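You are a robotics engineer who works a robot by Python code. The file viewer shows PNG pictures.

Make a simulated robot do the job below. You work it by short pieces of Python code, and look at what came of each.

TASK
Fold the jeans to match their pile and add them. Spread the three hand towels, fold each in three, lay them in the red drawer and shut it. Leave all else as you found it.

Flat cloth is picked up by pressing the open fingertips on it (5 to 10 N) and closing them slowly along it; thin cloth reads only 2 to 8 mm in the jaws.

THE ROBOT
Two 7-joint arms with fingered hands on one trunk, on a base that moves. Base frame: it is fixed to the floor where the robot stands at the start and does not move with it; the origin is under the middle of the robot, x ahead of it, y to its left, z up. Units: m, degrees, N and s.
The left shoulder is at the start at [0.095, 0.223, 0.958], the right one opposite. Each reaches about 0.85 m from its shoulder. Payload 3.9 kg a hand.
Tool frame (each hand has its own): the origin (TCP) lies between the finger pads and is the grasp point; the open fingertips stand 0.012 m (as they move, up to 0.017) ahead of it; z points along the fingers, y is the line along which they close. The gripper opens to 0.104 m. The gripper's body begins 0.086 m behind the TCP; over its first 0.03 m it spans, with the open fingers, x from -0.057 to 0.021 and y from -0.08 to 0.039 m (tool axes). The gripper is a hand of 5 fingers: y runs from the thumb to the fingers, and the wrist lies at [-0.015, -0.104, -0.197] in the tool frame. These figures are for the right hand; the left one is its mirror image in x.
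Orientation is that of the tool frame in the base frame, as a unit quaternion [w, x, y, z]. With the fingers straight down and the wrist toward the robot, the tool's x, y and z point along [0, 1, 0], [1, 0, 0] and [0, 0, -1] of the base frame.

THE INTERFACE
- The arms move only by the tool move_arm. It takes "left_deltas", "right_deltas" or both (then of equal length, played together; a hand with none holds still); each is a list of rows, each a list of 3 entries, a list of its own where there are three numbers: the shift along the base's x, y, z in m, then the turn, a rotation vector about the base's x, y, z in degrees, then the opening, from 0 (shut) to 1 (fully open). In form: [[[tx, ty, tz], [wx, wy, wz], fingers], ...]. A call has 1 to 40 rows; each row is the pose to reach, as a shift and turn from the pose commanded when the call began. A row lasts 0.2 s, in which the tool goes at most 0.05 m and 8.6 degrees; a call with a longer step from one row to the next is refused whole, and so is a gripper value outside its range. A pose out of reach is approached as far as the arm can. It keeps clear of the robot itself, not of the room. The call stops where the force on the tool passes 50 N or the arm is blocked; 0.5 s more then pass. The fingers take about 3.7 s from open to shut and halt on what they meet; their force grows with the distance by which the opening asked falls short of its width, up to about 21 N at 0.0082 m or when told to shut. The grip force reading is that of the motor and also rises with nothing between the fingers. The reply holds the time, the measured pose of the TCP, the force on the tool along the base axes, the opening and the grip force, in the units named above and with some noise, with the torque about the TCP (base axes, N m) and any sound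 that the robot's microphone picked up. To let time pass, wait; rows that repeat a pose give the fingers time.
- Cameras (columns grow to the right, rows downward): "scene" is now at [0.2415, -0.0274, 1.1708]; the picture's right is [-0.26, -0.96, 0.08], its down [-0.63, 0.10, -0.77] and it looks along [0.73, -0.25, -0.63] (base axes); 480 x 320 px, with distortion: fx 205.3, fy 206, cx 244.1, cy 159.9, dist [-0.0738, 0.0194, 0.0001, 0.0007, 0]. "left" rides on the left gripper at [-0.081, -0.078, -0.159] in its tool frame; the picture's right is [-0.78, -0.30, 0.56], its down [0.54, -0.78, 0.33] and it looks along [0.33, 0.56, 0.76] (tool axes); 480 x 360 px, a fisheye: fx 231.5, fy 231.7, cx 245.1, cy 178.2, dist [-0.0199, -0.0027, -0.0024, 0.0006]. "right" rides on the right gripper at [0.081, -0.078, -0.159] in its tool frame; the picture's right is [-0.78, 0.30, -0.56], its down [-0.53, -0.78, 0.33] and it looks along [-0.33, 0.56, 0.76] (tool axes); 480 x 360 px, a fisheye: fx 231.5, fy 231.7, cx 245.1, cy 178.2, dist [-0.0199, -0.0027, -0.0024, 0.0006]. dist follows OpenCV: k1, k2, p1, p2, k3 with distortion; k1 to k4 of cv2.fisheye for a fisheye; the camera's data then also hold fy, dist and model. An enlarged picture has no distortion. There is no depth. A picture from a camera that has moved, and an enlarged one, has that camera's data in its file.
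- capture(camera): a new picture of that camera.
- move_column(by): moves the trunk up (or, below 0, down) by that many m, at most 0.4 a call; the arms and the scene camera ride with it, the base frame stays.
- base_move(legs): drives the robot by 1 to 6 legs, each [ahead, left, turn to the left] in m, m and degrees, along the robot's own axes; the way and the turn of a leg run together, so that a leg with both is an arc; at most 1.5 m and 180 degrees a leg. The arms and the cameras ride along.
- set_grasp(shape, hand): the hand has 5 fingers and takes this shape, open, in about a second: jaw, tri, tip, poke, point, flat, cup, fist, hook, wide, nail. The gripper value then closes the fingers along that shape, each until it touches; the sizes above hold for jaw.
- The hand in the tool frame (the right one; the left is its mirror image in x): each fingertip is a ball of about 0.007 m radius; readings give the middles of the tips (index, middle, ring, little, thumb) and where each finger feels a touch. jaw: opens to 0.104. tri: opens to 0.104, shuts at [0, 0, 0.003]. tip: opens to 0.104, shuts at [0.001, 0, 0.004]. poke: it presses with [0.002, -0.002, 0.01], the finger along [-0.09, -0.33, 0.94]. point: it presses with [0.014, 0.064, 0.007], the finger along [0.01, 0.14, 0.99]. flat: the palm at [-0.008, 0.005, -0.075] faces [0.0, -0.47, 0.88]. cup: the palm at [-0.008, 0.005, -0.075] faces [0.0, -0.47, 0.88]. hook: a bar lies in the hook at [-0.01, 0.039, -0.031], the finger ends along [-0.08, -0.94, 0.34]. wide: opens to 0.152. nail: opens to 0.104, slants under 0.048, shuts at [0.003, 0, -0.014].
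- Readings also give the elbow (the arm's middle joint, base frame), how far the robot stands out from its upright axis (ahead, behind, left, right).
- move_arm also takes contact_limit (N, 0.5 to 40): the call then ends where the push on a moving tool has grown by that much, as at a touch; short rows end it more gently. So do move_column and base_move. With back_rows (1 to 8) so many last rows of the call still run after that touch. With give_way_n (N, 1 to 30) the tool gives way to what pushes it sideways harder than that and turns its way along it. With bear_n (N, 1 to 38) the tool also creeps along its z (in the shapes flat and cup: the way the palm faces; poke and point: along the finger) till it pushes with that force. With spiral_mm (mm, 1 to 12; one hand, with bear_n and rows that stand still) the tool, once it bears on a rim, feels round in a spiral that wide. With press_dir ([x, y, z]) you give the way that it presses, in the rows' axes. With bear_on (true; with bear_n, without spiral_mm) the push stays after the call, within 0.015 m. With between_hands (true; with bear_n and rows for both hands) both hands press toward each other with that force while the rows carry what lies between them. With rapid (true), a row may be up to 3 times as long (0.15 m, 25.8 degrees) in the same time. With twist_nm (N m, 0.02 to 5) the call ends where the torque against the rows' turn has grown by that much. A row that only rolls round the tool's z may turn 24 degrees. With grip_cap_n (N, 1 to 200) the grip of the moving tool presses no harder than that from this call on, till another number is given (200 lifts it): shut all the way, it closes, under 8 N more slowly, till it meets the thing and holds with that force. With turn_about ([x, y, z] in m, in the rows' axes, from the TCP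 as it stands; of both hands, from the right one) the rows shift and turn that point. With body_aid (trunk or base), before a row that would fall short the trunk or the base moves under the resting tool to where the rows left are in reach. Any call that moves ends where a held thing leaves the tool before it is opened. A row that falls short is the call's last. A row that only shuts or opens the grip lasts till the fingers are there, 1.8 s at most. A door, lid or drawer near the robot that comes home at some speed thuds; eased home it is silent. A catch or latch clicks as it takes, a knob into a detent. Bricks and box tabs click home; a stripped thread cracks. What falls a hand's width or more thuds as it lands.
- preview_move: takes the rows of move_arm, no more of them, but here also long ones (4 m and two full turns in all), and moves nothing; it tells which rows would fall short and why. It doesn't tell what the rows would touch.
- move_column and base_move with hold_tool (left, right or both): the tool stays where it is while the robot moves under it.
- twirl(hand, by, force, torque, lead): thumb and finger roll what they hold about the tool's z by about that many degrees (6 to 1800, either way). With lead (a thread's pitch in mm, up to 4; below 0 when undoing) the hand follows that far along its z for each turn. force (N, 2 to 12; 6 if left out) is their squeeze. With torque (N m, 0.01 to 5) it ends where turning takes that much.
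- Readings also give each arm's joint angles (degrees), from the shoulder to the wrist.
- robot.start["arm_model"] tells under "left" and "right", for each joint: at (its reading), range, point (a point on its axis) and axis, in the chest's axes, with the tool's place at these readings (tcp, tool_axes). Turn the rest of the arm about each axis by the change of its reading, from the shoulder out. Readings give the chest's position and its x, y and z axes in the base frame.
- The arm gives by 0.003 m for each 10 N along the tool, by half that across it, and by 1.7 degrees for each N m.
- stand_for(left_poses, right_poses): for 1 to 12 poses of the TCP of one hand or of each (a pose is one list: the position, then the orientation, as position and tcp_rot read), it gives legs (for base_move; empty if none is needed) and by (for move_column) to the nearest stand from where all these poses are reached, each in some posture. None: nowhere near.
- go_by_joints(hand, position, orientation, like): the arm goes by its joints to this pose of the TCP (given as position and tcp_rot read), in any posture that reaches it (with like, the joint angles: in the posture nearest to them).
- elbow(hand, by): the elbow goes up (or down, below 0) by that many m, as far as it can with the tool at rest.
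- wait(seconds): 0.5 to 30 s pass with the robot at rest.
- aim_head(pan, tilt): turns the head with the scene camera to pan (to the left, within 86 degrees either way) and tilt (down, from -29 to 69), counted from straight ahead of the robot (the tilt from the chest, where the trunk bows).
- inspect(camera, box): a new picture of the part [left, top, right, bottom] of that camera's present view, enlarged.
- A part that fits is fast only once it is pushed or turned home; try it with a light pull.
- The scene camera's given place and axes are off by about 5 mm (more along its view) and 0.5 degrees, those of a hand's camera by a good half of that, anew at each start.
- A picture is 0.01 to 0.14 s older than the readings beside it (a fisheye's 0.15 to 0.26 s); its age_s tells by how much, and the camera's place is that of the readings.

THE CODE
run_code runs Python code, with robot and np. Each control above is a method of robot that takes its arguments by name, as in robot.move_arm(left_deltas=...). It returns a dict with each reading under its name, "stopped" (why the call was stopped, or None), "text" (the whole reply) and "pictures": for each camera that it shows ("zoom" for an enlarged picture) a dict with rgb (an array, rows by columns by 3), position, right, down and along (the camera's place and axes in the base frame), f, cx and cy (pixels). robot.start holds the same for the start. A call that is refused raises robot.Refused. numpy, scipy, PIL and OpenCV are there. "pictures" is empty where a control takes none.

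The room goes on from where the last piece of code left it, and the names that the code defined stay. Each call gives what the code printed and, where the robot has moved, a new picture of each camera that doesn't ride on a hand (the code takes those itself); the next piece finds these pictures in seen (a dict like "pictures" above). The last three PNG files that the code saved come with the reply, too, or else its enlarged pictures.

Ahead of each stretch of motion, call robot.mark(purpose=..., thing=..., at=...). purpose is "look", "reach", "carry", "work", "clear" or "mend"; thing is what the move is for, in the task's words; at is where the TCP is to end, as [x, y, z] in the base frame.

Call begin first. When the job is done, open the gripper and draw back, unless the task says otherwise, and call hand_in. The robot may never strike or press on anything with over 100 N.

Request:
begin()

```text
The code runs in /workdir/runs/start0.
time: 0.0
left_position: [0.5611, 0.0568, 0.8438]
left_tcp_rot: [-0.001, 0.706, 0.708, -0.001]
left_force: [0.0, 0.0, 0.0]
left_torque: [0.0, 0.0, 0.0]
left_width: 0.1037
left_gripper_force: 0.0
left_shape: jaw
left_fingertips: [[-0.0054, 0.0588, 0.0023], [0.0101, 0.0599, 0.0043], [0.0274, 0.0601, -0.0012], [0.0438, 0.057, -0.0195], [0.0003, -0.0588, 0.0021]]
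left_joint angles: [106.8, 27.6, -73.4, 109.1, 57.9, -97.8, 74.4]
left_elbow: [0.3951, 0.358, 0.96]
right_position: [0.4175, -0.2823, 0.9128]
right_tcp_rot: [0.001, 0.704, 0.71, -0.001]
right_force: [0.0, 0.0, 0.0]
right_torque: [0.0, 0.0, 0.0]
right_width: 0.1037
right_gripper_force: 0.1
right_shape: jaw
right_fingertips: [[0.006, 0.0587, 0.0028], [-0.0111, 0.0595, 0.0035], [-0.0282, 0.0583, 0.0002], [-0.0433, 0.0574, -0.0186], [0.0008, -0.0587, 0.0022]]
right_joint angles: [23.4, 116.7, 20.1, 135.9, 96.8, -64.4, 55.6]
right_elbow: [0.099, -0.513, 1.112]
trunk travel left (down, up): [-0.097, 0.294]
robot x, y, heading: [0.0038, -0.0017, 0.1]
stands out: [0.64, 0.45, 0.42, 0.59]
chest position: [0.0595, -0.001, 0.9692]
chest axes: [[0.9529, 0.0004, -0.3032], [0.0, 1.0, 0.0011], [0.3032, -0.001, 0.9529]]
head pan, tilt: [-15.8, 22.5]
at 0 s; pictures: scene
```

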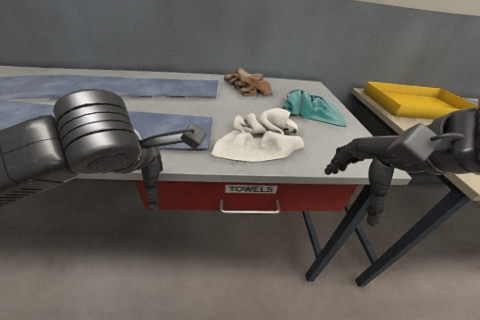

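```python
import json, os
from PIL import Image
print(robot.start.keys())
for k,v in robot.start.items():
    if k not in ('pictures',): print(k, v if k!='text' else '')
def save(p,name,scale=2):
    im=Image.fromarray(p['rgb']); im=im.resize((im.width*scale,im.height*scale),Image.LANCZOS); im.save(name)
for c in ['scene','left','right']:
    r=robot.capture(camera=c)
    p=r['pictures'][c]
    print({k:v for k,v in p.items() if k!='rgb'})
    save(p,c+'.png')
print(dir(robot))
```

```text
dict_keys(['stopped', 'text', 'time', 'left_position', 'left_tcp_rot', 'left_force', 'left_torque', 'left_width', 'left_gripper_force', 'left_shape', 'left_fingertips', 'left_joint angles', 'left_elbow', 'right_position', 'right_tcp_rot', 'right_force', 'right_torque', 'right_width', 'right_gripper_force', 'right_shape', 'right_fingertips', 'right_joint angles', 'right_elbow', 'trunk travel left (down, up)', 'robot x, y, heading', 'stands out', 'chest position', 'chest axes', 'head pan, tilt', 'pictures', 'arm_model'])
stopped None
text 
time 0.0
left_position [0.5611, 0.0568, 0.8438]
left_tcp_rot [-0.001, 0.706, 0.708, -0.001]
left_force [0.0, 0.0, 0.0]
left_torque [0.0, 0.0, 0.0]
left_width 0.1037
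left_gripper_force 0.0
left_shape jaw
left_fingertips [[-0.0054, 0.0588, 0.0023], [0.0101, 0.0599, 0.0043], [0.0274, 0.0601, -0.0012], [0.0438, 0.057, -0.0195], [0.0003, -0.0588, 0.0021]]
left_joint angles [106.8, 27.6, -73.4, 109.1, 57.9, -97.8, 74.4]
left_elbow [0.3951, 0.358, 0.96]
right_position [0.4175, -0.2823, 0.9128]
right_tcp_rot [0.001, 0.704, 0.71, -0.001]
right_force [0.0, 0.0, 0.0]
right_torque [0.0, 0.0, 0.0]
right_width 0.1037
right_gripper_force 0.1
right_shape jaw
right_fingertips [[0.006, 0.0587, 0.0028], [-0.0111, 0.0595, 0.0035], [-0.0282, 0.0583, 0.0002], [-0.0433, 0.0574, -0.0186], [0.0008, -0.0587, 0.0022]]
right_joint angles [23.4, 116.7, 20.1, 135.9, 96.8, -64.4, 55.6]
right_elbow [0.099, -0.513, 1.112]
trunk travel left (down, up) [-0.097, 0.294]
robot x, y, heading [0.0038, -0.0017, 0.1]
stands out [0.64, 0.45, 0.42, 0.59]
chest position [0.0595, -0.001, 0.9692]
chest axes [[0.9529, 0.0004, -0.3032], [0.0, 1.0, 0.0011], [0.3032, -0.001, 0.9529]]
head pan, tilt [-15.8, 22.5]
arm_model {'left': {'at': [106.81, 27.6, -73.38, 109.06, 57.86, -97.75, 74.37], 'range': [[-66.0, 170.0], [-23.0, 147.0], [-147.0, 147.0], [2.0, 144.0], [-164.0, 164.0], [-115.0, 115.0], [-172.0, 172.0]], 'point': [[0.0378, 0.1546, 0.0], [0.0378, 0.2241, -0.0001], [0.1211, 0.2696, 0.0252], [0.3224, 0.3589, 0.0924], [0.345, 0.2698, 0.1287], [0.3544, 0.0737, 0.1899], [0.3993, 0.0737, 0.1581]], 'axis': [[-0.0003, -1.0, 0.001], [-0.2914, 0.0011, 0.9566], [-0.8479, -0.4632, -0.2577], [0.4059, -0.2545, -0.8778], [-0.0455, 0.9536, -0.2976], [-0.5569, -0.2715, -0.7849], [-0.8156, 0.0002, 0.5786]], 'slides': [False, False, False, False, False, False, False], 'tcp': [0.5137, 0.0586, 0.0336], 'tool_axes': [[-0.0011, 1.0, -0.0019], [0.9529, 0.0016, 0.3031], [0.3031, -0.0015, -0.9529]]},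 'right': {'at': [23.35, 116.7, 20.15, 135.9, 96.81, -64.35, 55.58], 'range': [[-66.0, 170.0], [-23.0, 147.0], [-147.0, 147.0], [2.0, 144.0], [-164.0, 164.0], [-115.0, 115.0], [-172.0, 172.0]], 'point': [[0.0377, -0.1525, 0.0003], [0.0376, -0.222, 0.0004], [0.02, -0.3098, 0.041], [-0.0063, -0.5114, 0.1488], [0.064, -0.4491, 0.1795], [0.1961, -0.2951, 0.2124], [0.2411, -0.295, 0.1806]], 'axis': [[-0.0003, -1.0, 0.001], [-0.9172, -0.0001, -0.3985], [-0.1793, -0.8929, 0.413], [-0.65, 0.4227, 0.6316], [0.6427, 0.7492, 0.1601], [0.4797, -0.5565, 0.6784], [0.8167, 0.0004, -0.5771]], 'slides': [False, False, False, False, False, False, False], 'tcp': [0.3557, -0.2804, 0.0562], 'tool_axes': [[-0.0065, 0.9999, -0.0085], [0.9523, 0.0088, 0.3049], [0.3049, -0.0061, -0.9523]]}}
{'position': array([ 0.2415, -0.0274,  1.1708]), 'right': array([-0.2592, -0.9624,  0.0815]), 'down': array([-0.6309,  0.1049, -0.7687]), 'along': array([ 0.7312, -0.2507, -0.6344]), 'f': 205.3, 'cx': 244.1, 'cy': 159.9, 'fy': 206.0, 'dist': array([-0.0738,  0.0194,  0.0001,  0.0007,  0.    ]), 'model': 'radial', 'age_s': 0.055}
{'position': array([ 0.4826, -0.0251,  1.0039]), 'right': array([-0.2968, -0.7759, -0.5567]), 'down': array([-0.7775,  0.5349, -0.3309]), 'along': array([ 0.5545,  0.3345, -0.762 ]), 'f': 231.5, 'cx': 245.1, 'cy': 178.2, 'fy': 231.7, 'dist': array([-0.0199, -0.0027, -0.0024,  0.0006]), 'model': 'fisheye', 'age_s': 0.196}
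{'position': array([ 0.3381, -0.2018,  1.072 ]), 'right': array([ 0.3014, -0.7716,  0.5601]), 'down': array([-0.7729, -0.5417, -0.3303]), 'along': array([ 0.5583, -0.3334, -0.7596]), 'f': 231.5, 'cx': 245.1, 'cy': 178.2, 'fy': 231.7, 'dist': array([-0.0199, -0.0027, -0.0024,  0.0006]), 'model': 'fisheye', 'age_s': 0.231}
['Refused', '__class__', '__delattr__', '__dict__', '__dir__', '__doc__', '__eq__', '__firstlineno__', '__format__', '__ge__', '__getattr__', '__getattribute__', '__getstate__', '__gt__', '__hash__', '__init__', '__init_subclass__', '__le__', '__lt__', '__module__', '__ne__', '__new__', '__reduce__', '__reduce_ex__', '__repr__', '__setattr__', '__sizeof__', '__static_attributes__', '__str__', '__subclasshook__', '__weakref__', '_answer', '_n', 'start']
at 0 s; pictures: scene.png, left.png, right.png
```

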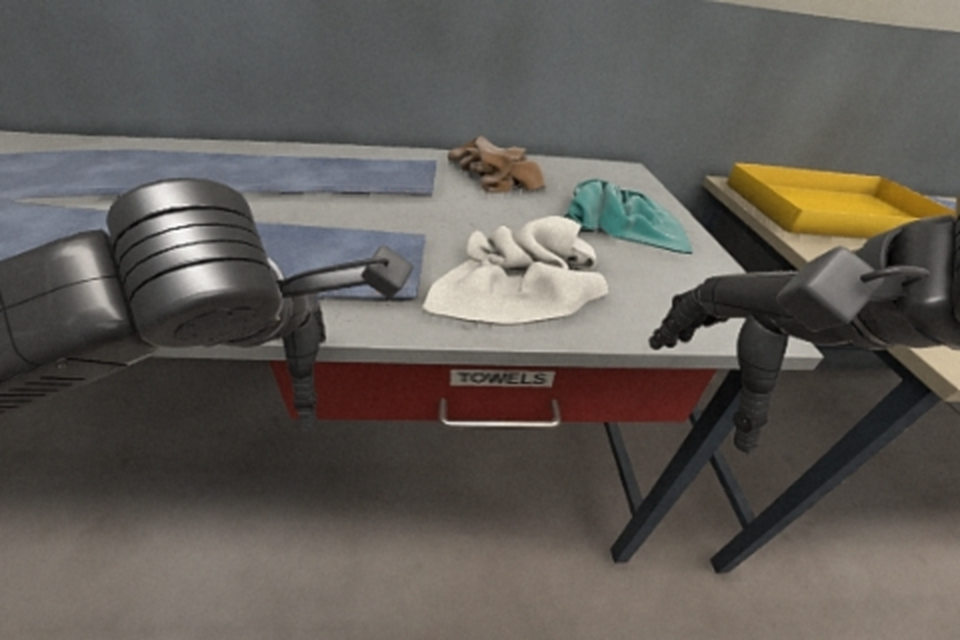

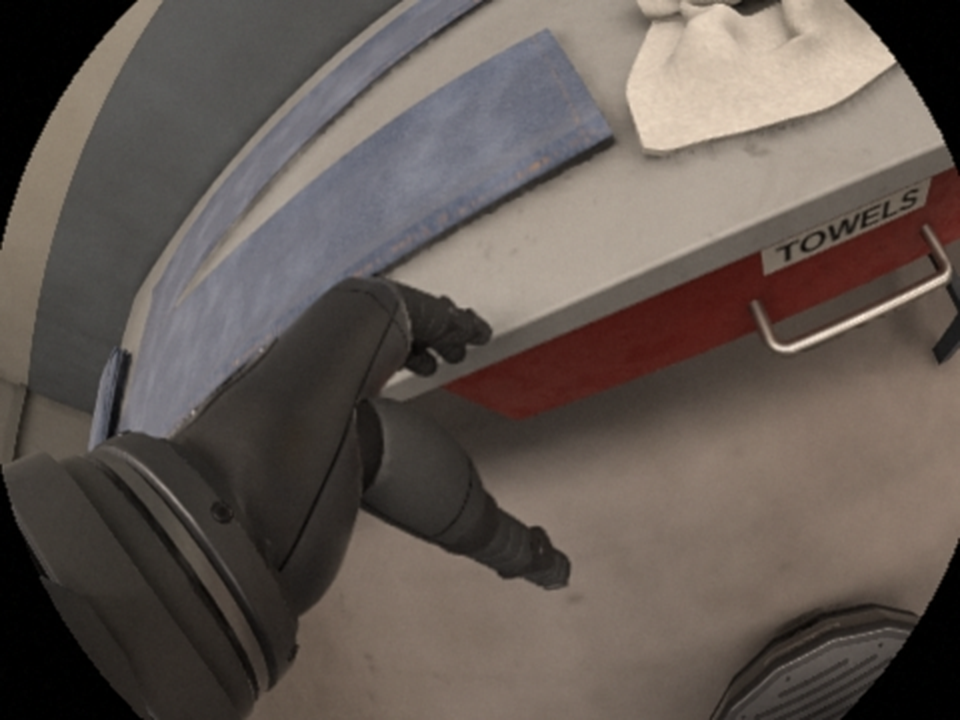

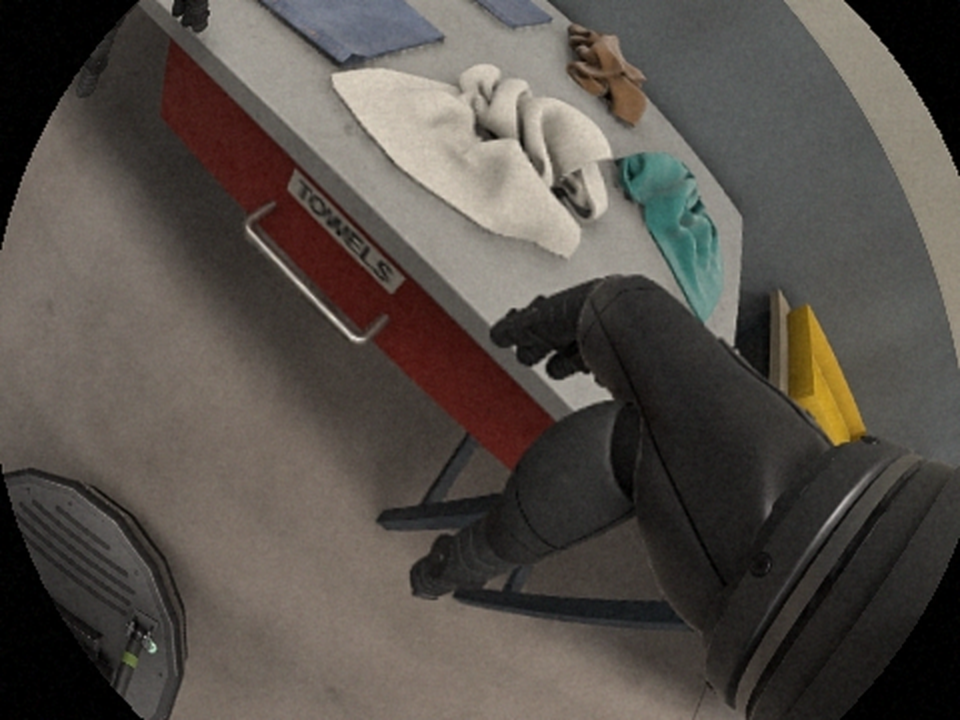

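```python
import cv2
from scipy.spatial.transform import Rotation as Rot
np.set_printoptions(precision=4,suppress=True)
def ray(p,u,v):
    K=np.array([[p['f'],0,p['cx']],[0,p.get('fy',p['f']),p['cy']],[0,0,1.]])
    pt=np.array([[[u,v]]],float)
    m=p.get('model')
    if m=='fisheye': q=cv2.fisheye.undistortPoints(pt,K,np.array(p['dist'],float))[0,0]
    elif m=='radial': q=cv2.undistortPointsIter(pt,K,np.array(p['dist'],float),None,None,(3,50,1e-8))[0,0]
    else: q=np.array([(u-p['cx'])/p['f'],(v-p['cy'])/p.get('fy',p['f'])])
    d=q[0]*np.array(p['right'])+q[1]*np.array(p['down'])+np.array(p['along'])
    return np.array(p['position']),d/np.linalg.norm(d)
def onz(p,u,v,z):
    o,d=ray(p,u,v); return o+d*(z-o[2])/d[2]
def proj(p,X):
    X=np.atleast_2d(np.array(X,float)); R=np.array([p['right'],p['down'],p['along']])
    c=(X-p['position'])@R.T
    m=p.get('model'); fy=p.get('fy',p['f'])
    if m=='fisheye':
        r=np.hypot(c[:,0],c[:,1]); th=np.arctan2(r,c[:,2]); k=p['dist']
        td=th*(1+k[0]*th**2+k[1]*th**4+k[2]*th**6+k[3]*th**8)
        x=c[:,0]/np.maximum(r,1e-9)*td; y=c[:,1]/np.maximum(r,1e-9)*td
    else:
        z=np.where(c[:,2]>1e-3,c[:,2],np.nan)
        x=c[:,0]/z; y=c[:,1]/z
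        if m=='radial':
            k=p['dist']; r2=x*x+y*y; f=1+k[0]*r2+k[1]*r2**2+k[4]*r2**3
            x,y=x*f+2*k[2]*x*y+k[3]*(r2+2*x*x), y*f+k[2]*(r2+2*y*y)+2*k[3]*x*y
    return np.stack([x*p['f']+p['cx'],y*fy+p['cy']],1)
def tri(obs):
    A=np.zeros((3,3));b=np.zeros(3); rs=[ray(*o) for o in obs]
    for o,d in rs:
        M=np.eye(3)-np.outer(d,d);A+=M;b+=M@o
    X=np.linalg.solve(A,b)
    return X,[float(np.linalg.norm(np.cross(X-o,d))) for o,d in rs]
P0={c:robot.capture(camera=c)['pictures'][c] for c in ['scene','left','right']}
s,l,r=P0['scene'],P0['left'],P0['right']
print('jeans corner near',tri([(s,416/2,297/2),(l,612/2,138/2),(r,338/2,62/2)]))
print('jeans corner 2',tri([(s,424/2,235/2),(l,548/2,29/2),(r,443/2,38/2)]))
print('towel corner',tri([(s,424/2,307/2),(l,645/2,152/2),(r,332/2,75/2)]))
print('handle L',tri([(s,444/2,423/2),(l,782/2,350/2),(r,248/2,225/2)]))
print('handle R',tri([(s,556/2,423/2),(l,947/2,275/2),(r,358/2,340/2)]))
print('label',tri([(s,451/2,386/2),(l,765/2,274/2),(r,288/2,190/2)]))
robot.mark(purpose='look',thing='jeans and their pile',at=[0.56,0.06,0.99])
r=robot.move_column(by=0.15); print(r['text'])
r=robot.aim_head(pan=35,tilt=22); print(r['text'])
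p=robot.capture(camera='scene')['pictures']['scene']; save(p,'scene.png'); S1=p
```

```text
jeans corner near (array([ 0.6822, -0.0695,  0.8355]), [0.007325067484271041, 0.0050457280548754065, 0.003143236024200195])
jeans corner 2 (array([ 0.8608, -0.1073,  0.8288]), [0.007179429073053194, 0.0031114910693081166, 0.004147170483615138])
towel corner (array([ 0.6614, -0.0775,  0.8338]), [0.0070959010634424865, 0.0055261588144711925, 0.0020581828944389673])
handle L (array([ 0.5698, -0.09  ,  0.7106]), [0.0036266095077347013, 0.002840164097744998, 0.0016032672701562377])
handle R (array([ 0.5396, -0.2385,  0.7054]), [0.007750950551500922, 0.0056768608668313035, 0.0022477328562183208])
label (array([ 0.606 , -0.1046,  0.7413]), [0.004935259219452035, 0.0035142098953821217, 0.002518726538083665])
time: 2.5
left_position: [0.5622, 0.0566, 0.9924]
left_tcp_rot: [-0.001, 0.707, 0.707, 0.001]
left_force: [0.1, -0.2, 0.2]
left_torque: [0.02, 0.03, 0.02]
left_width: 0.1037
left_gripper_force: 0.1
left_shape: jaw
left_fingertips: [[-0.0054, 0.0588, 0.0023], [0.0101, 0.0599, 0.0043], [0.0274, 0.0601, -0.0012], [0.0438, 0.057, -0.0195], [0.0003, -0.0588, 0.0021]]
left_joint angles: [77.0, 18.2, -54.8, 95.3, 39.3, -101.6, 54.8]
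left_elbow: [0.337, 0.31, 1.045]
right_position: [0.4185, -0.2828, 1.062]
right_tcp_rot: [0.001, 0.703, 0.711, -0.002]
right_force: [0.2, -0.1, -0.1]
right_torque: [0.02, 0.01, 0.01]
right_width: 0.1037
right_gripper_force: 0.0
right_shape: jaw
right_fingertips: [[0.006, 0.0587, 0.0028], [-0.0111, 0.0595, 0.0035], [-0.0282, 0.0583, 0.0002], [-0.0433, 0.0574, -0.0186], [0.0008, -0.0587, 0.0022]]
right_joint angles: [-4.5, 126.4, 20.5, 126.8, 93.5, -50.9, 55.8]
right_elbow: [0.082, -0.482, 1.324]
trunk travel left (down, up): [-0.247, 0.144]
robot x, y, heading: [0.0038, -0.0017, 0.1]
stands out: [0.64, 0.4, 0.38, 0.56]
chest position: [-0.0061, -0.0014, 1.1313]
chest axes: [[0.997, 0.0002, -0.078], [-0.0001, 1.0, 0.0013], [0.078, -0.0012, 0.997]]
head pan, tilt: [-15.8, 22.5]
time: 4.0
left_position: [0.5616, 0.0566, 0.9935]
left_tcp_rot: [-0.001, 0.707, 0.707, 0.001]
left_force: [0.3, -0.2, -0.1]
left_torque: [0.03, 0.03, 0.01]
left_width: 0.1037
left_gripper_force: 0.0
left_shape: jaw
left_fingertips: [[-0.0054, 0.0588, 0.0023], [0.0101, 0.0599, 0.0043], [0.0274, 0.0601, -0.0012], [0.0438, 0.057, -0.0195], [0.0003, -0.0588, 0.0021]]
left_joint angles: [77.1, 18.2, -54.8, 95.4, 39.3, -101.6, 54.9]
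left_elbow: [0.337, 0.31, 1.046]
right_position: [0.4179, -0.2826, 1.0628]
right_tcp_rot: [0.001, 0.703, 0.711, -0.001]
right_force: [0.0, 0.1, -0.2]
right_torque: [0.0, -0.01, 0.0]
right_width: 0.1037
right_gripper_force: 0.0
right_shape: jaw
right_fingertips: [[0.006, 0.0587, 0.0028], [-0.0111, 0.0595, 0.0035], [-0.0282, 0.0583, 0.0002], [-0.0433, 0.0574, -0.0186], [0.0008, -0.0587, 0.0022]]
right_joint angles: [-4.4, 126.4, 20.5, 126.8, 93.5, -50.9, 55.8]
right_elbow: [0.081, -0.483, 1.324]
trunk travel left (down, up): [-0.247, 0.144]
robot x, y, heading: [0.0038, -0.0017, 0.1]
stands out: [0.64, 0.4, 0.38, 0.56]
chest position: [-0.0066, -0.0013, 1.1314]
chest axes: [[0.997, 0.0001, -0.0775], [0.0, 1.0, 0.0011], [0.0775, -0.0011, 0.997]]
head pan, tilt: [34.9, 22.0]
at 4 s; pictures: scene, scene.png
```

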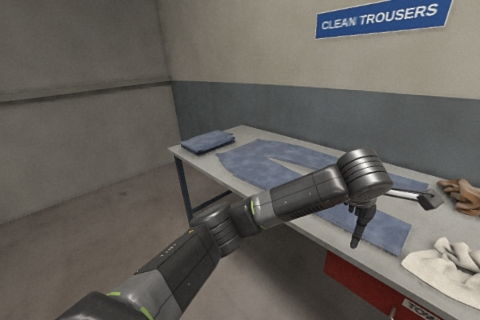

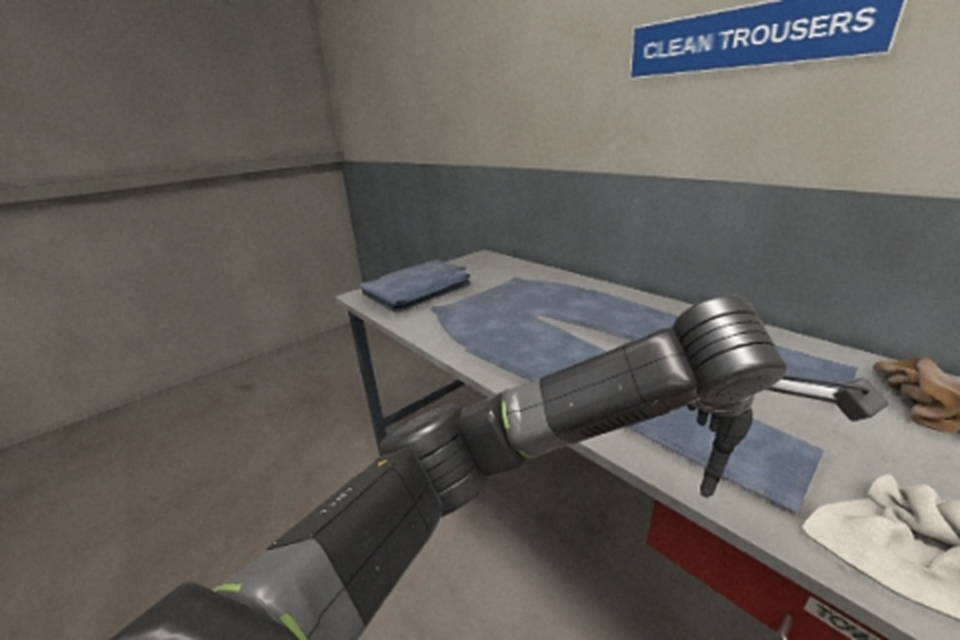

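```python
def zoom(cam,box,name='zoom.png',scale=2):
    r=robot.inspect(camera=cam,box=box); p=r['pictures']['zoom']; save(p,name,scale); return p
z=zoom('scene',[170,115,250,168],'z1.png')
print({k:v for k,v in z.items() if k!='rgb'}, z['rgb'].shape)
z2=zoom('scene',[200,120,340,213],'z2.png')
P1={c:robot.capture(camera=c)['pictures'][c] for c in ['scene','left','right']}
save(P1['left'],'left.png')
for n,(u,v) in dict(tNL=(337,297),tFL=(485,250),waistN=(432,308),waistF=(516,278),crotch=(540,317),hemN1=(800,513),hemN2=(823,449),hemF=(856,367),pileN=(396,309),pileL=(362,290)).items():
    print(n,onz(S1,u/2,v/2,0.83))
for n,(u,v) in dict(tNR=(822,357),tN=(300,348),tFR=(640,162),tF=(10,132),hemN1=(416,297),hemN2=(424,235),hemF1=(433,195),hemF2=(436,161)).items():
    print(n,onz(P0['scene'],u/2,v/2,0.83))
```

```text
{'position': array([0.1111, 0.0535, 1.3713]), 'right': array([ 0.5708, -0.8198, -0.0453]), 'down': array([-0.3779, -0.2133, -0.9009]), 'along': array([ 0.7289,  0.5314, -0.4316]), 'f': 1215.7, 'cx': 444.8, 'cy': 270.2, 'age_s': 0.039} (320, 480, 3)
tNL [0.9097 1.3142 0.83  ]
tFL [1.645  1.1701 0.83  ]
waistN [1.0073 0.934  0.83  ]
waistF [1.3824 0.8382 0.83  ]
crotch [1.1198 0.5925 0.83  ]
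hemN1 [ 0.7036 -0.0816  0.83  ]
hemN2 [ 0.8825 -0.1157  0.83  ]
hemF [ 1.2452 -0.1938  0.83  ]
pileN [0.9416 1.0361 0.83  ]
pileL [1.0027 1.2856 0.83  ]
tNR [ 0.483  -0.5924  0.83  ]
tN [0.6209 0.0689 0.83  ]
tFR [ 1.2301 -0.7626  0.83  ]
tF [1.5387 0.8332 0.83  ]
hemN1 [ 0.698  -0.0762  0.83  ]
hemN2 [ 0.8715 -0.1119  0.83  ]
hemF1 [ 1.0374 -0.1537  0.83  ]
hemF2 [ 1.2401 -0.193   0.83  ]
at 4 s; pictures: z1.png, z2.png, left.png
```

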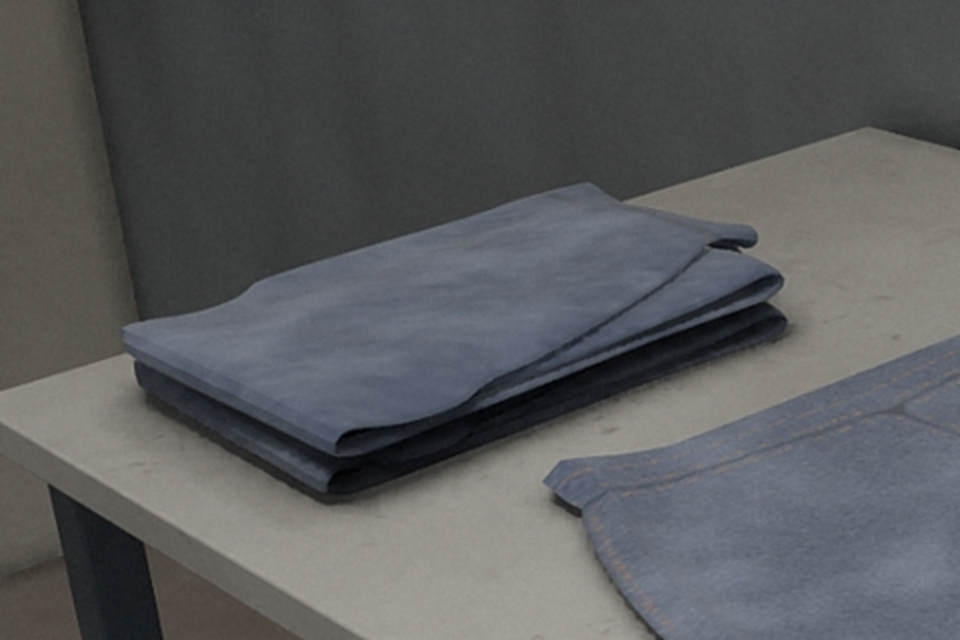

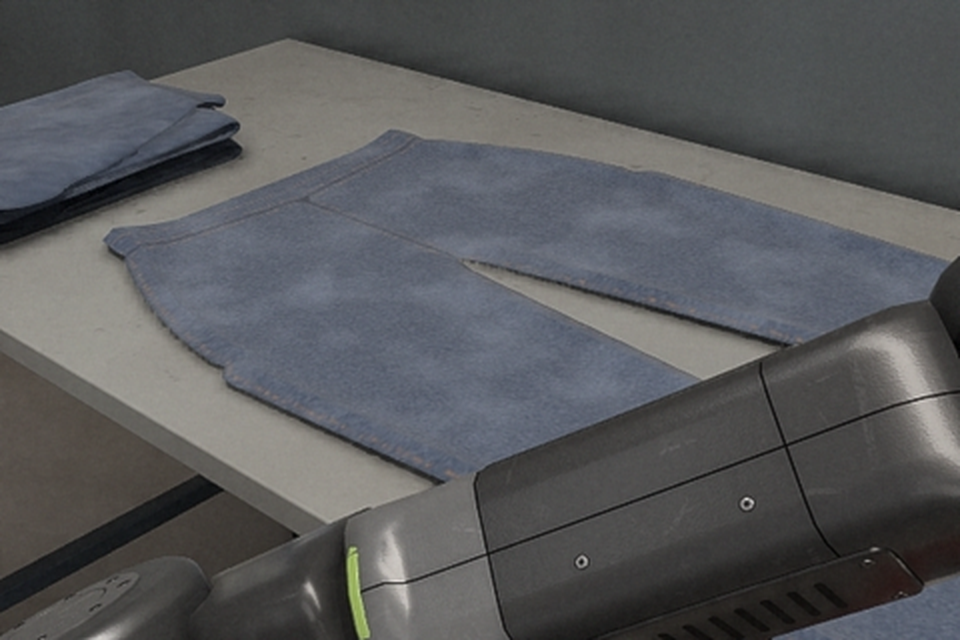

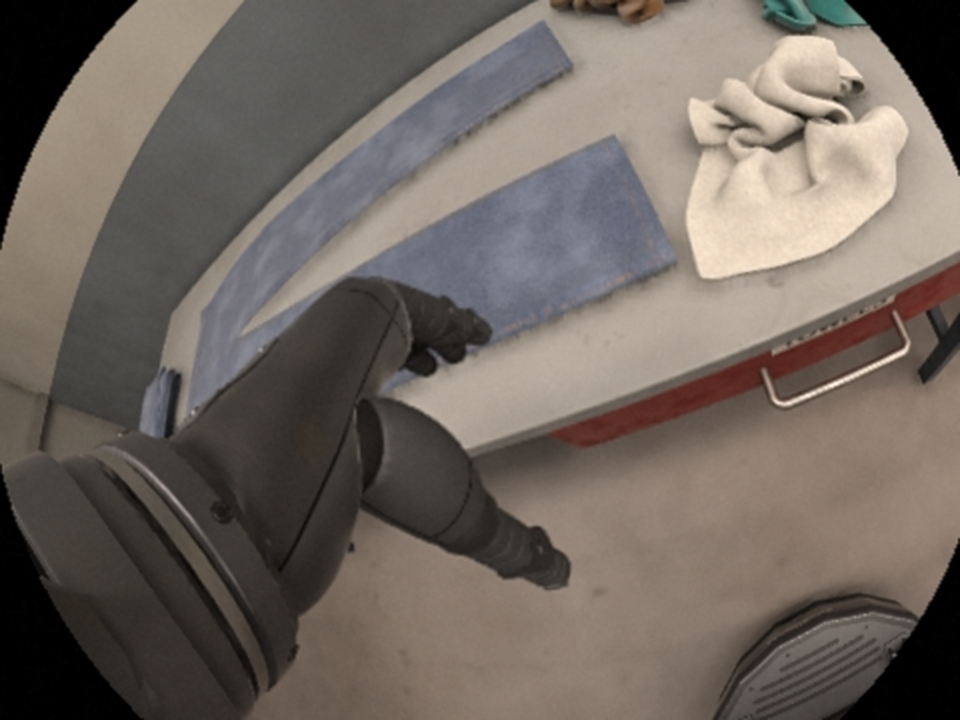

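```python
TH=np.radians(-12.6); TO=np.array([0.483,-0.5924,0.]); ZT=0.83
def setT(th,o):
    global TH,TO,RT
    TH=th;TO=np.array(o,float); RT=Rot.from_euler('z',TH).as_matrix()
setT(TH,TO)
def W(t): return TO+RT@np.array(t,float)      # table -> world (z absolute)
def T(w): return RT.T@(np.array(w,float)-TO)
def topview(p,a0,a1,l0,l1,z=None,res=0.002,name=None,grid=0.1):
    z=ZT if z is None else z
    aa=np.arange(a1,a0,-res); ll=np.arange(l1,l0,-res)
    A,L=np.meshgrid(aa,ll,indexing='ij')
    X=np.stack([A.ravel(),L.ravel(),np.full(A.size,z)],1)@RT.T+TO
    uv=np.nan_to_num(proj(p,X),nan=-10).astype(np.float32)
    im=cv2.remap(p['rgb'],uv[:,0].reshape(A.shape),uv[:,1].reshape(A.shape),cv2.INTER_CUBIC)
    im=np.ascontiguousarray(im)
    if grid: drawgrid(im,a0,a1,l0,l1,res,grid)
    if name: Image.fromarray(im).save(name)
    return im
def drawgrid(im,a0,a1,l0,l1,res,grid):
    ov=im.copy()
    for a in np.arange(np.ceil(a0/grid-1e-6)*grid,a1,grid):
        y=int(round((a1-a)/res)); cv2.line(ov,(0,y),(im.shape[1],y),(255,255,0),1)
    for l in np.arange(np.ceil(l0/grid-1e-6)*grid,l1,grid):
        x=int(round((l1-l)/res)); cv2.line(ov,(x,0),(x,im.shape[0]),(255,255,0),1)
    im[:]=cv2.addWeighted(ov,0.3,im,0.7,0)
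    for a in np.arange(np.ceil(a0/grid-1e-6)*grid,a1,grid):
        y=int(round((a1-a)/res)); cv2.putText(im,'%.2f'%a,(2,y-2),0,0.4,(255,40,40),1,cv2.LINE_AA)
    for l in np.arange(np.ceil(l0/grid-1e-6)*grid,l1,grid):
        x=int(round((l1-l)/res)); cv2.putText(im,'%.2f'%l,(x+2,12),0,0.4,(255,40,40),1,cv2.LINE_AA)
topview(S1,-0.1,0.85,0.2,2.05,name='t1.png',res=0.0016)
topview(P0['scene'],-0.1,0.85,-0.1,1.3,name='t0.png',res=0.0016)
R0=np.array([[0,1,0],[1,0,0],[0,0,-1.]]).T
def Rtool(yaw=0,pitch=0,roll=0):
    # yaw about z in table frame (0: fingers side = +a); pitch>0 leans the tool z toward the finger side; roll about the closing line
    return RT@Rot.from_euler('z',yaw,degrees=True).as_matrix()@Rot.from_euler('y',-pitch,degrees=True).as_matrix()@Rot.from_euler('x',roll,degrees=True).as_matrix()@R0
def quat(R):
    q=Rot.from_matrix(R).as_quat(); return [float(q[3]),float(q[0]),float(q[1]),float(q[2])]
def Rq(q): return Rot.from_quat([q[1],q[2],q[3],q[0]]).as_matrix()
def pose(t,*a,**k): return [float(x) for x in W(t)]+quat(Rtool(*a,**k))
r=robot.stand_for(left_poses=[pose([0.58,1.47,0.84]),pose([0.37,1.47,1.05]),pose([0.16,1.47,0.86])],right_poses=[pose([0.62,0.63,0.84]),pose([0.37,0.63,1.08]),pose([0.12,0.63,0.86])])
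print(r)
```

```text
{'stopped': None, 'text': 'legs: None\nby: None', 'legs': None, 'by': None, 'pictures': {}}
at 4 s; pictures: scene, t1.png, t0.png
```

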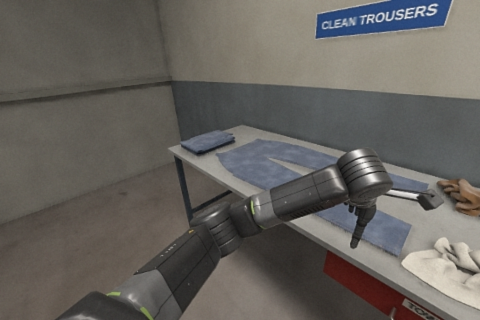

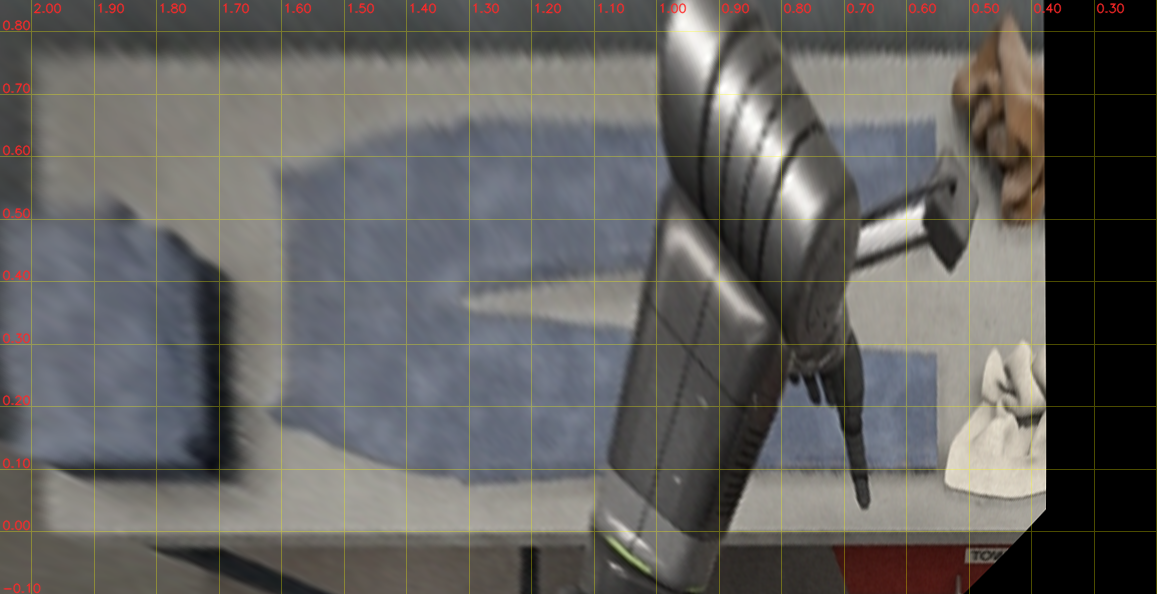

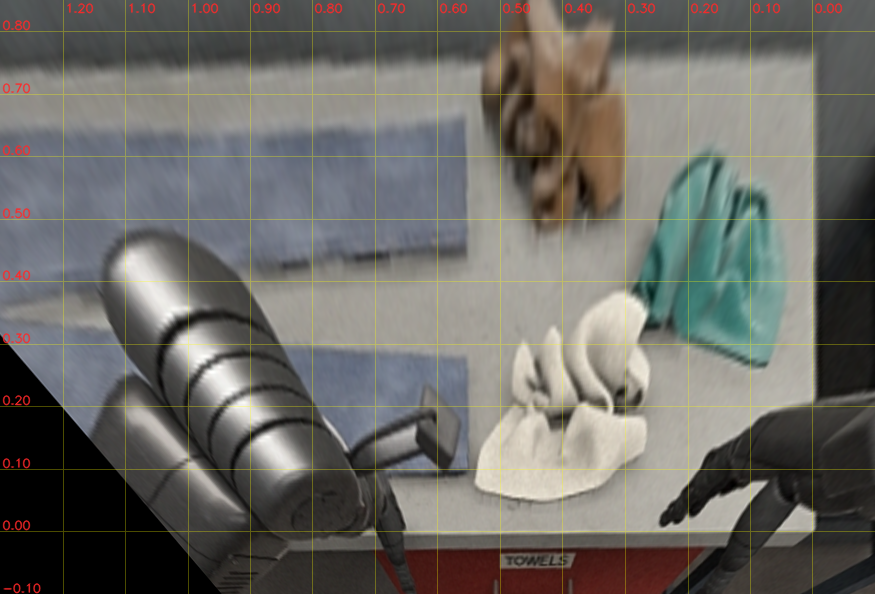

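```python
def sf(L=None,R=None):
    kw={}
    if L: kw['left_poses']=L
    if R: kw['right_poses']=R
    r=robot.stand_for(**kw)
    if r['legs'] is None: return None
    x,y,h=0.0038,-0.0017,np.radians(0.1)
    if 'ST' in globals(): x,y,h=ST['robot x, y, heading'][0],ST['robot x, y, heading'][1],np.radians(ST['robot x, y, heading'][2])
    for a,b,c in r['legs']:
        x+=a*np.cos(h)-b*np.sin(h); y+=a*np.sin(h)+b*np.cos(h); h+=np.radians(c)
    return r['legs'],r['by'],T([x,y,0])[:2],round(np.degrees(h-TH),1)
for a in [0.3,0.4,0.45,0.5,0.55,0.6,0.65,0.7]:
    print(a,'single',sf(R=[pose([a,0.45,0.84])]))
for a in [0.3,0.4,0.45,0.5,0.55,0.6]:
    print(a,'both',sf(L=[pose([a,1.42,0.84])],R=[pose([a,0.68,0.84])]))
AM=robot.start['arm_model']
def fk(side,q,pts=False):
    m=AM[side]; R=np.eye(3); t=np.zeros(3); P=[];Ax=[]
    for i in range(7):
        ax=np.array(m['axis'][i]); ax=ax/np.linalg.norm(ax); p=np.array(m['point'][i])
        P.append(R@p+t); Ax.append(R@ax)
        Ri=Rot.from_rotvec(ax*np.radians(q[i]-m['at'][i])).as_matrix()
        t=t+R@(p-Ri@p); R=R@Ri
    X=R@np.array(m['tcp'])+t; Rt=R@np.array(m['tool_axes']).T
    return (X,Rt,np.array(P),np.array(Ax)) if pts else (X,Rt)
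r=robot.wait(seconds=0.5) if False else None
Rc=np.array([[0.997, 0.0001, -0.0775], [0.0, 1.0, 0.0011], [0.0775, -0.0011, 0.997]]).T; pc=np.array([-0.0066, -0.0013, 1.1314])
X,Rt,P,Ax=fk('left',[77.1, 18.2, -54.8, 95.4, 39.3, -101.6, 54.9],True); print(Rc@X+pc, Rc@Rt); print(P@Rc.T+pc)
X,Rt,P,Ax=fk('left',[90,0,0,2,0,0,0],True); print(P,X,Rt,Ax)
```

```text
0.3 single ([[0.225, 0.0, 0.0]], -0.1, array([-0.377 ,  0.5214]), np.float64(12.7))
0.4 single ([[0.3, 0.0, 0.0]], -0.1, array([-0.3039,  0.5379]), np.float64(12.7))
0.45 single ([[0.375, 0.0, 0.0]], -0.1, array([-0.2307,  0.5544]), np.float64(12.7))
0.5 single ([[0.45, 0.0, 0.0]], 0.0, array([-0.1575,  0.5709]), np.float64(12.7))
0.55 single ([[0.45, 0.0, 0.0]], -0.1, array([-0.1575,  0.5709]), np.float64(12.7))
0.6 single ([[0.525, 0.075, 0.0]], -0.1, array([-0.1008,  0.6605]), np.float64(12.7))
0.65 single ([[0.525, 0.075, 0.0], [0.0, 0.0, 15.0]], -0.1, array([-0.1008,  0.6605]), np.float64(27.7))
0.7 single ([[0.525, 0.075, 0.0], [0.0, 0.0, 15.0]], -0.1, array([-0.1008,  0.6605]), np.float64(27.7))
0.3 both ([[0.525, 0.3, 0.0]], 0.0, array([-0.1503,  0.88  ]), np.float64(12.7))
0.4 both ([[0.6, 0.375, 0.0]], 0.0, array([-0.0936,  0.9697]), np.float64(12.7))
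0.45 both ([[0.6, 0.3, 0.0]], -0.1, array([-0.0771,  0.8965]), np.float64(12.7))
0.5 both ([[0.6, 0.375, 0.0], [0.0, 0.0, -15.0]], -0.1, array([-0.0936,  0.9697]), np.float64(-2.3))
0.55 both ([[0.6, 0.375, 0.0], [0.0, 0.0, -15.0]], -0.1, array([-0.0936,  0.9697]), np.float64(-2.3))
0.6 both ([[0.6, 0.3, 0.0], [0.0, 0.0, -15.0]], -0.1, array([-0.0771,  0.8965]), np.float64(-2.3))
[0.5596 0.0571 0.9955] [[-0.0005  0.9999  0.0043]
 [ 1.      0.0005  0.002 ]
 [ 0.002   0.0043 -0.9999]]
[[0.0311 0.1533 1.1286]
 [0.0311 0.2228 1.1286]
 [0.1202 0.2535 1.101 ]
 [0.3366 0.3095 1.046 ]
 [0.3871 0.2366 1.0897]
 [0.4544 0.0717 1.1924]
 [0.4877 0.0718 1.1486]]
[[ 0.0378  0.1546  0.    ]
 [ 0.0378  0.2241 -0.0001]
 [ 0.136   0.2241  0.0001]
 [ 0.3654  0.224   0.0206]
 [ 0.4628  0.224   0.0043]
 [ 0.6683  0.224   0.0118]
 [ 0.7233  0.224   0.0139]] [ 0.8898  0.2089 -0.0153] [[ 0.0003  0.5719  0.8203]
 [ 1.      0.0006 -0.0008]
 [-0.001   0.8203 -0.5719]] [[-0.0003 -1.      0.001 ]
 [-0.0023  0.0011  1.    ]
 [-1.      0.0004 -0.0022]
 [-0.0003 -1.      0.001 ]
 [-0.9993  0.0002 -0.037 ]
 [-0.0003 -1.      0.001 ]
 [-0.9993  0.0002 -0.037 ]]
at 4 s; pictures: scene
```

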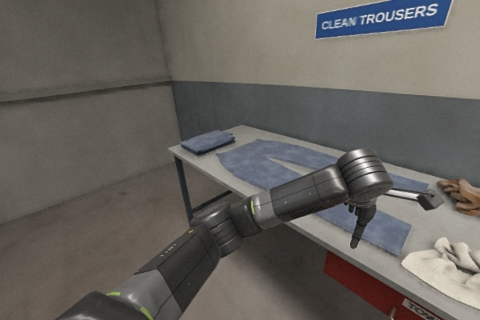

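```python
ST=dict(robot.start)
def upd(r):
    for k,v in r.items():
        if k not in('pictures',): ST[k]=v
    return r
def brief(r=None):
    r=r or ST
    s='t=%.1f stop=%s'%(ST['time'],r.get('stopped'))
    for h in('left','right'):
        Rr=RT.T@Rq(ST[h+'_tcp_rot'])
        s+='\n %s T=%s z=%s y=%s F=%s w=%.4f g=%.1f elbowT=%s q=%s'%(h,np.round(T(ST[h+'_position']),3),np.round(Rr[:,2],2),np.round(Rr[:,1],2),np.round(RT.T@np.array(ST[h+'_force']),1),ST[h+'_width'],ST[h+'_gripper_force'],np.round(T(ST[h+'_elbow']),2),[int(x) for x in ST[h+'_joint angles']])
    b=ST['robot x, y, heading']; s+='\n base T=%s hd=%.1f chest=%s trunk=%s'%(np.round(T([b[0],b[1],0])[:2],3),b[2]-np.degrees(TH),np.round(T(ST['chest position']),3),ST['trunk travel left (down, up)'])
    known=('time','left_','right_','trunk','robot x','stands','chest','head pan')
    ex=[x for x in r.get('text','').split('\n') if not x.startswith(known) or 'touch' in x]
    if ex: s+='\n '+' | '.join(ex)
    print(s)
def leg_to(a,l,hd=0,frm=None):
    b=frm or ST['robot x, y, heading']; h=np.radians(b[2]); tg=W([a,l,0]); dth=TH+np.radians(hd)-h
    d=tg[:2]-np.array(b[:2]); ang=-(h+dth/2); c,s=np.cos(ang),np.sin(ang)
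    v=np.array([c*d[0]-s*d[1],s*d[0]+c*d[1]])/np.sinc(dth/2/np.pi)
    return [float(v[0]),float(v[1]),float(np.degrees(dth))]
def drive(a,l,hd=0,**k):
    r=upd(robot.base_move(legs=[leg_to(a,l,hd)],**k)); brief(r); return r
def cap(c,name=None,scale=2):
    p=robot.capture(camera=c)['pictures'][c]
    if name: save(p,name,scale)
    return p
robot.mark(purpose='reach',thing='jeans',at=[float(x) for x in W([0.22,1.13,0.99])])
drive(-0.34,1.07)
r=upd(robot.aim_head(pan=35,tilt=38))
S2=cap('scene','scene.png')
```

```text
t=8.1 stop=None
 left T=[0.207 1.131 0.993] z=[-0.  0. -1.] y=[ 1. -0. -0.] F=[ 0.2 -0.1  0. ] w=0.1037 g=0.0 elbowT=[-0.02  1.39  1.05] q=[77, 18, -54, 95, 39, -101, 54]
 right T=[0.062 0.793 1.063] z=[ 0.   -0.01 -1.  ] y=[1.   0.01 0.  ] F=[ 0.4  0.1 -0.1] w=0.1037 g=0.0 elbowT=[-0.28  0.59  1.32] q=[-4, 126, 20, 126, 93, -50, 55]
 base T=[-0.358  1.079] hd=-0.3 chest=[-0.361  1.075  1.131] trunk=[-0.247, 0.145]
at 9 s; pictures: scene, scene.png
```

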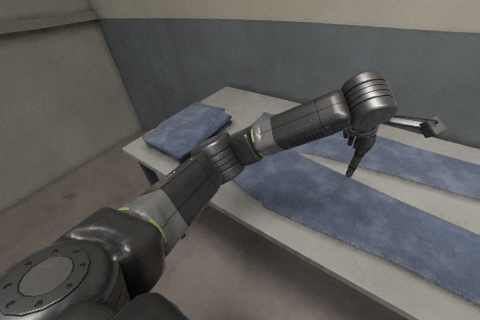

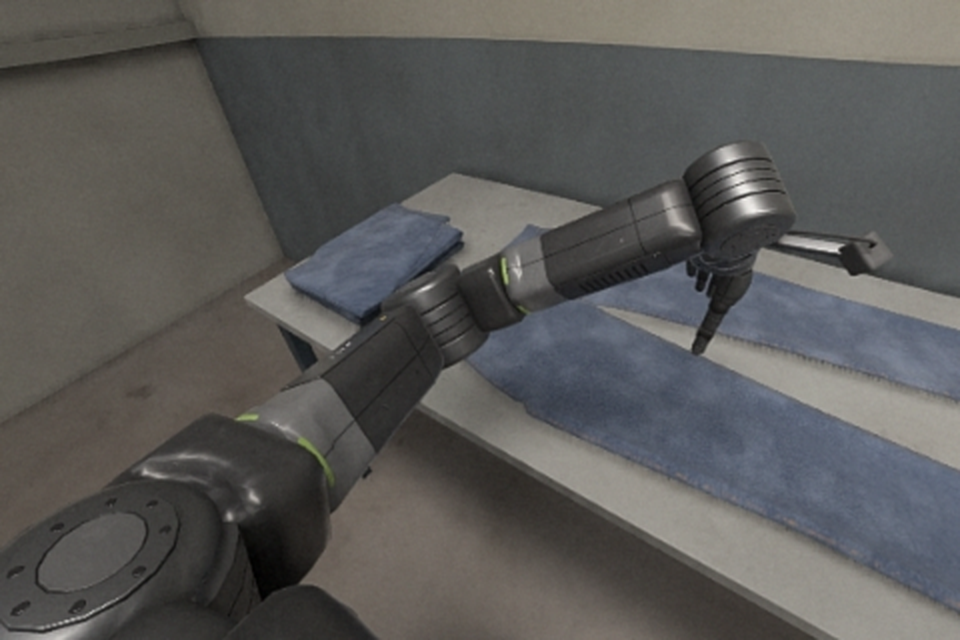

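```python
Z1=zoom('scene',[138,96,240,164],'z1.png')
Z2=zoom('scene',[185,98,245,138],'z2.png')
im=topview(Z1,0.0,0.55,1.55,2.05,z=0.88,res=0.0008,name='t1.png',grid=0.05)
```

```text
at 9 s; pictures: z1.png, z2.png, t1.png
```

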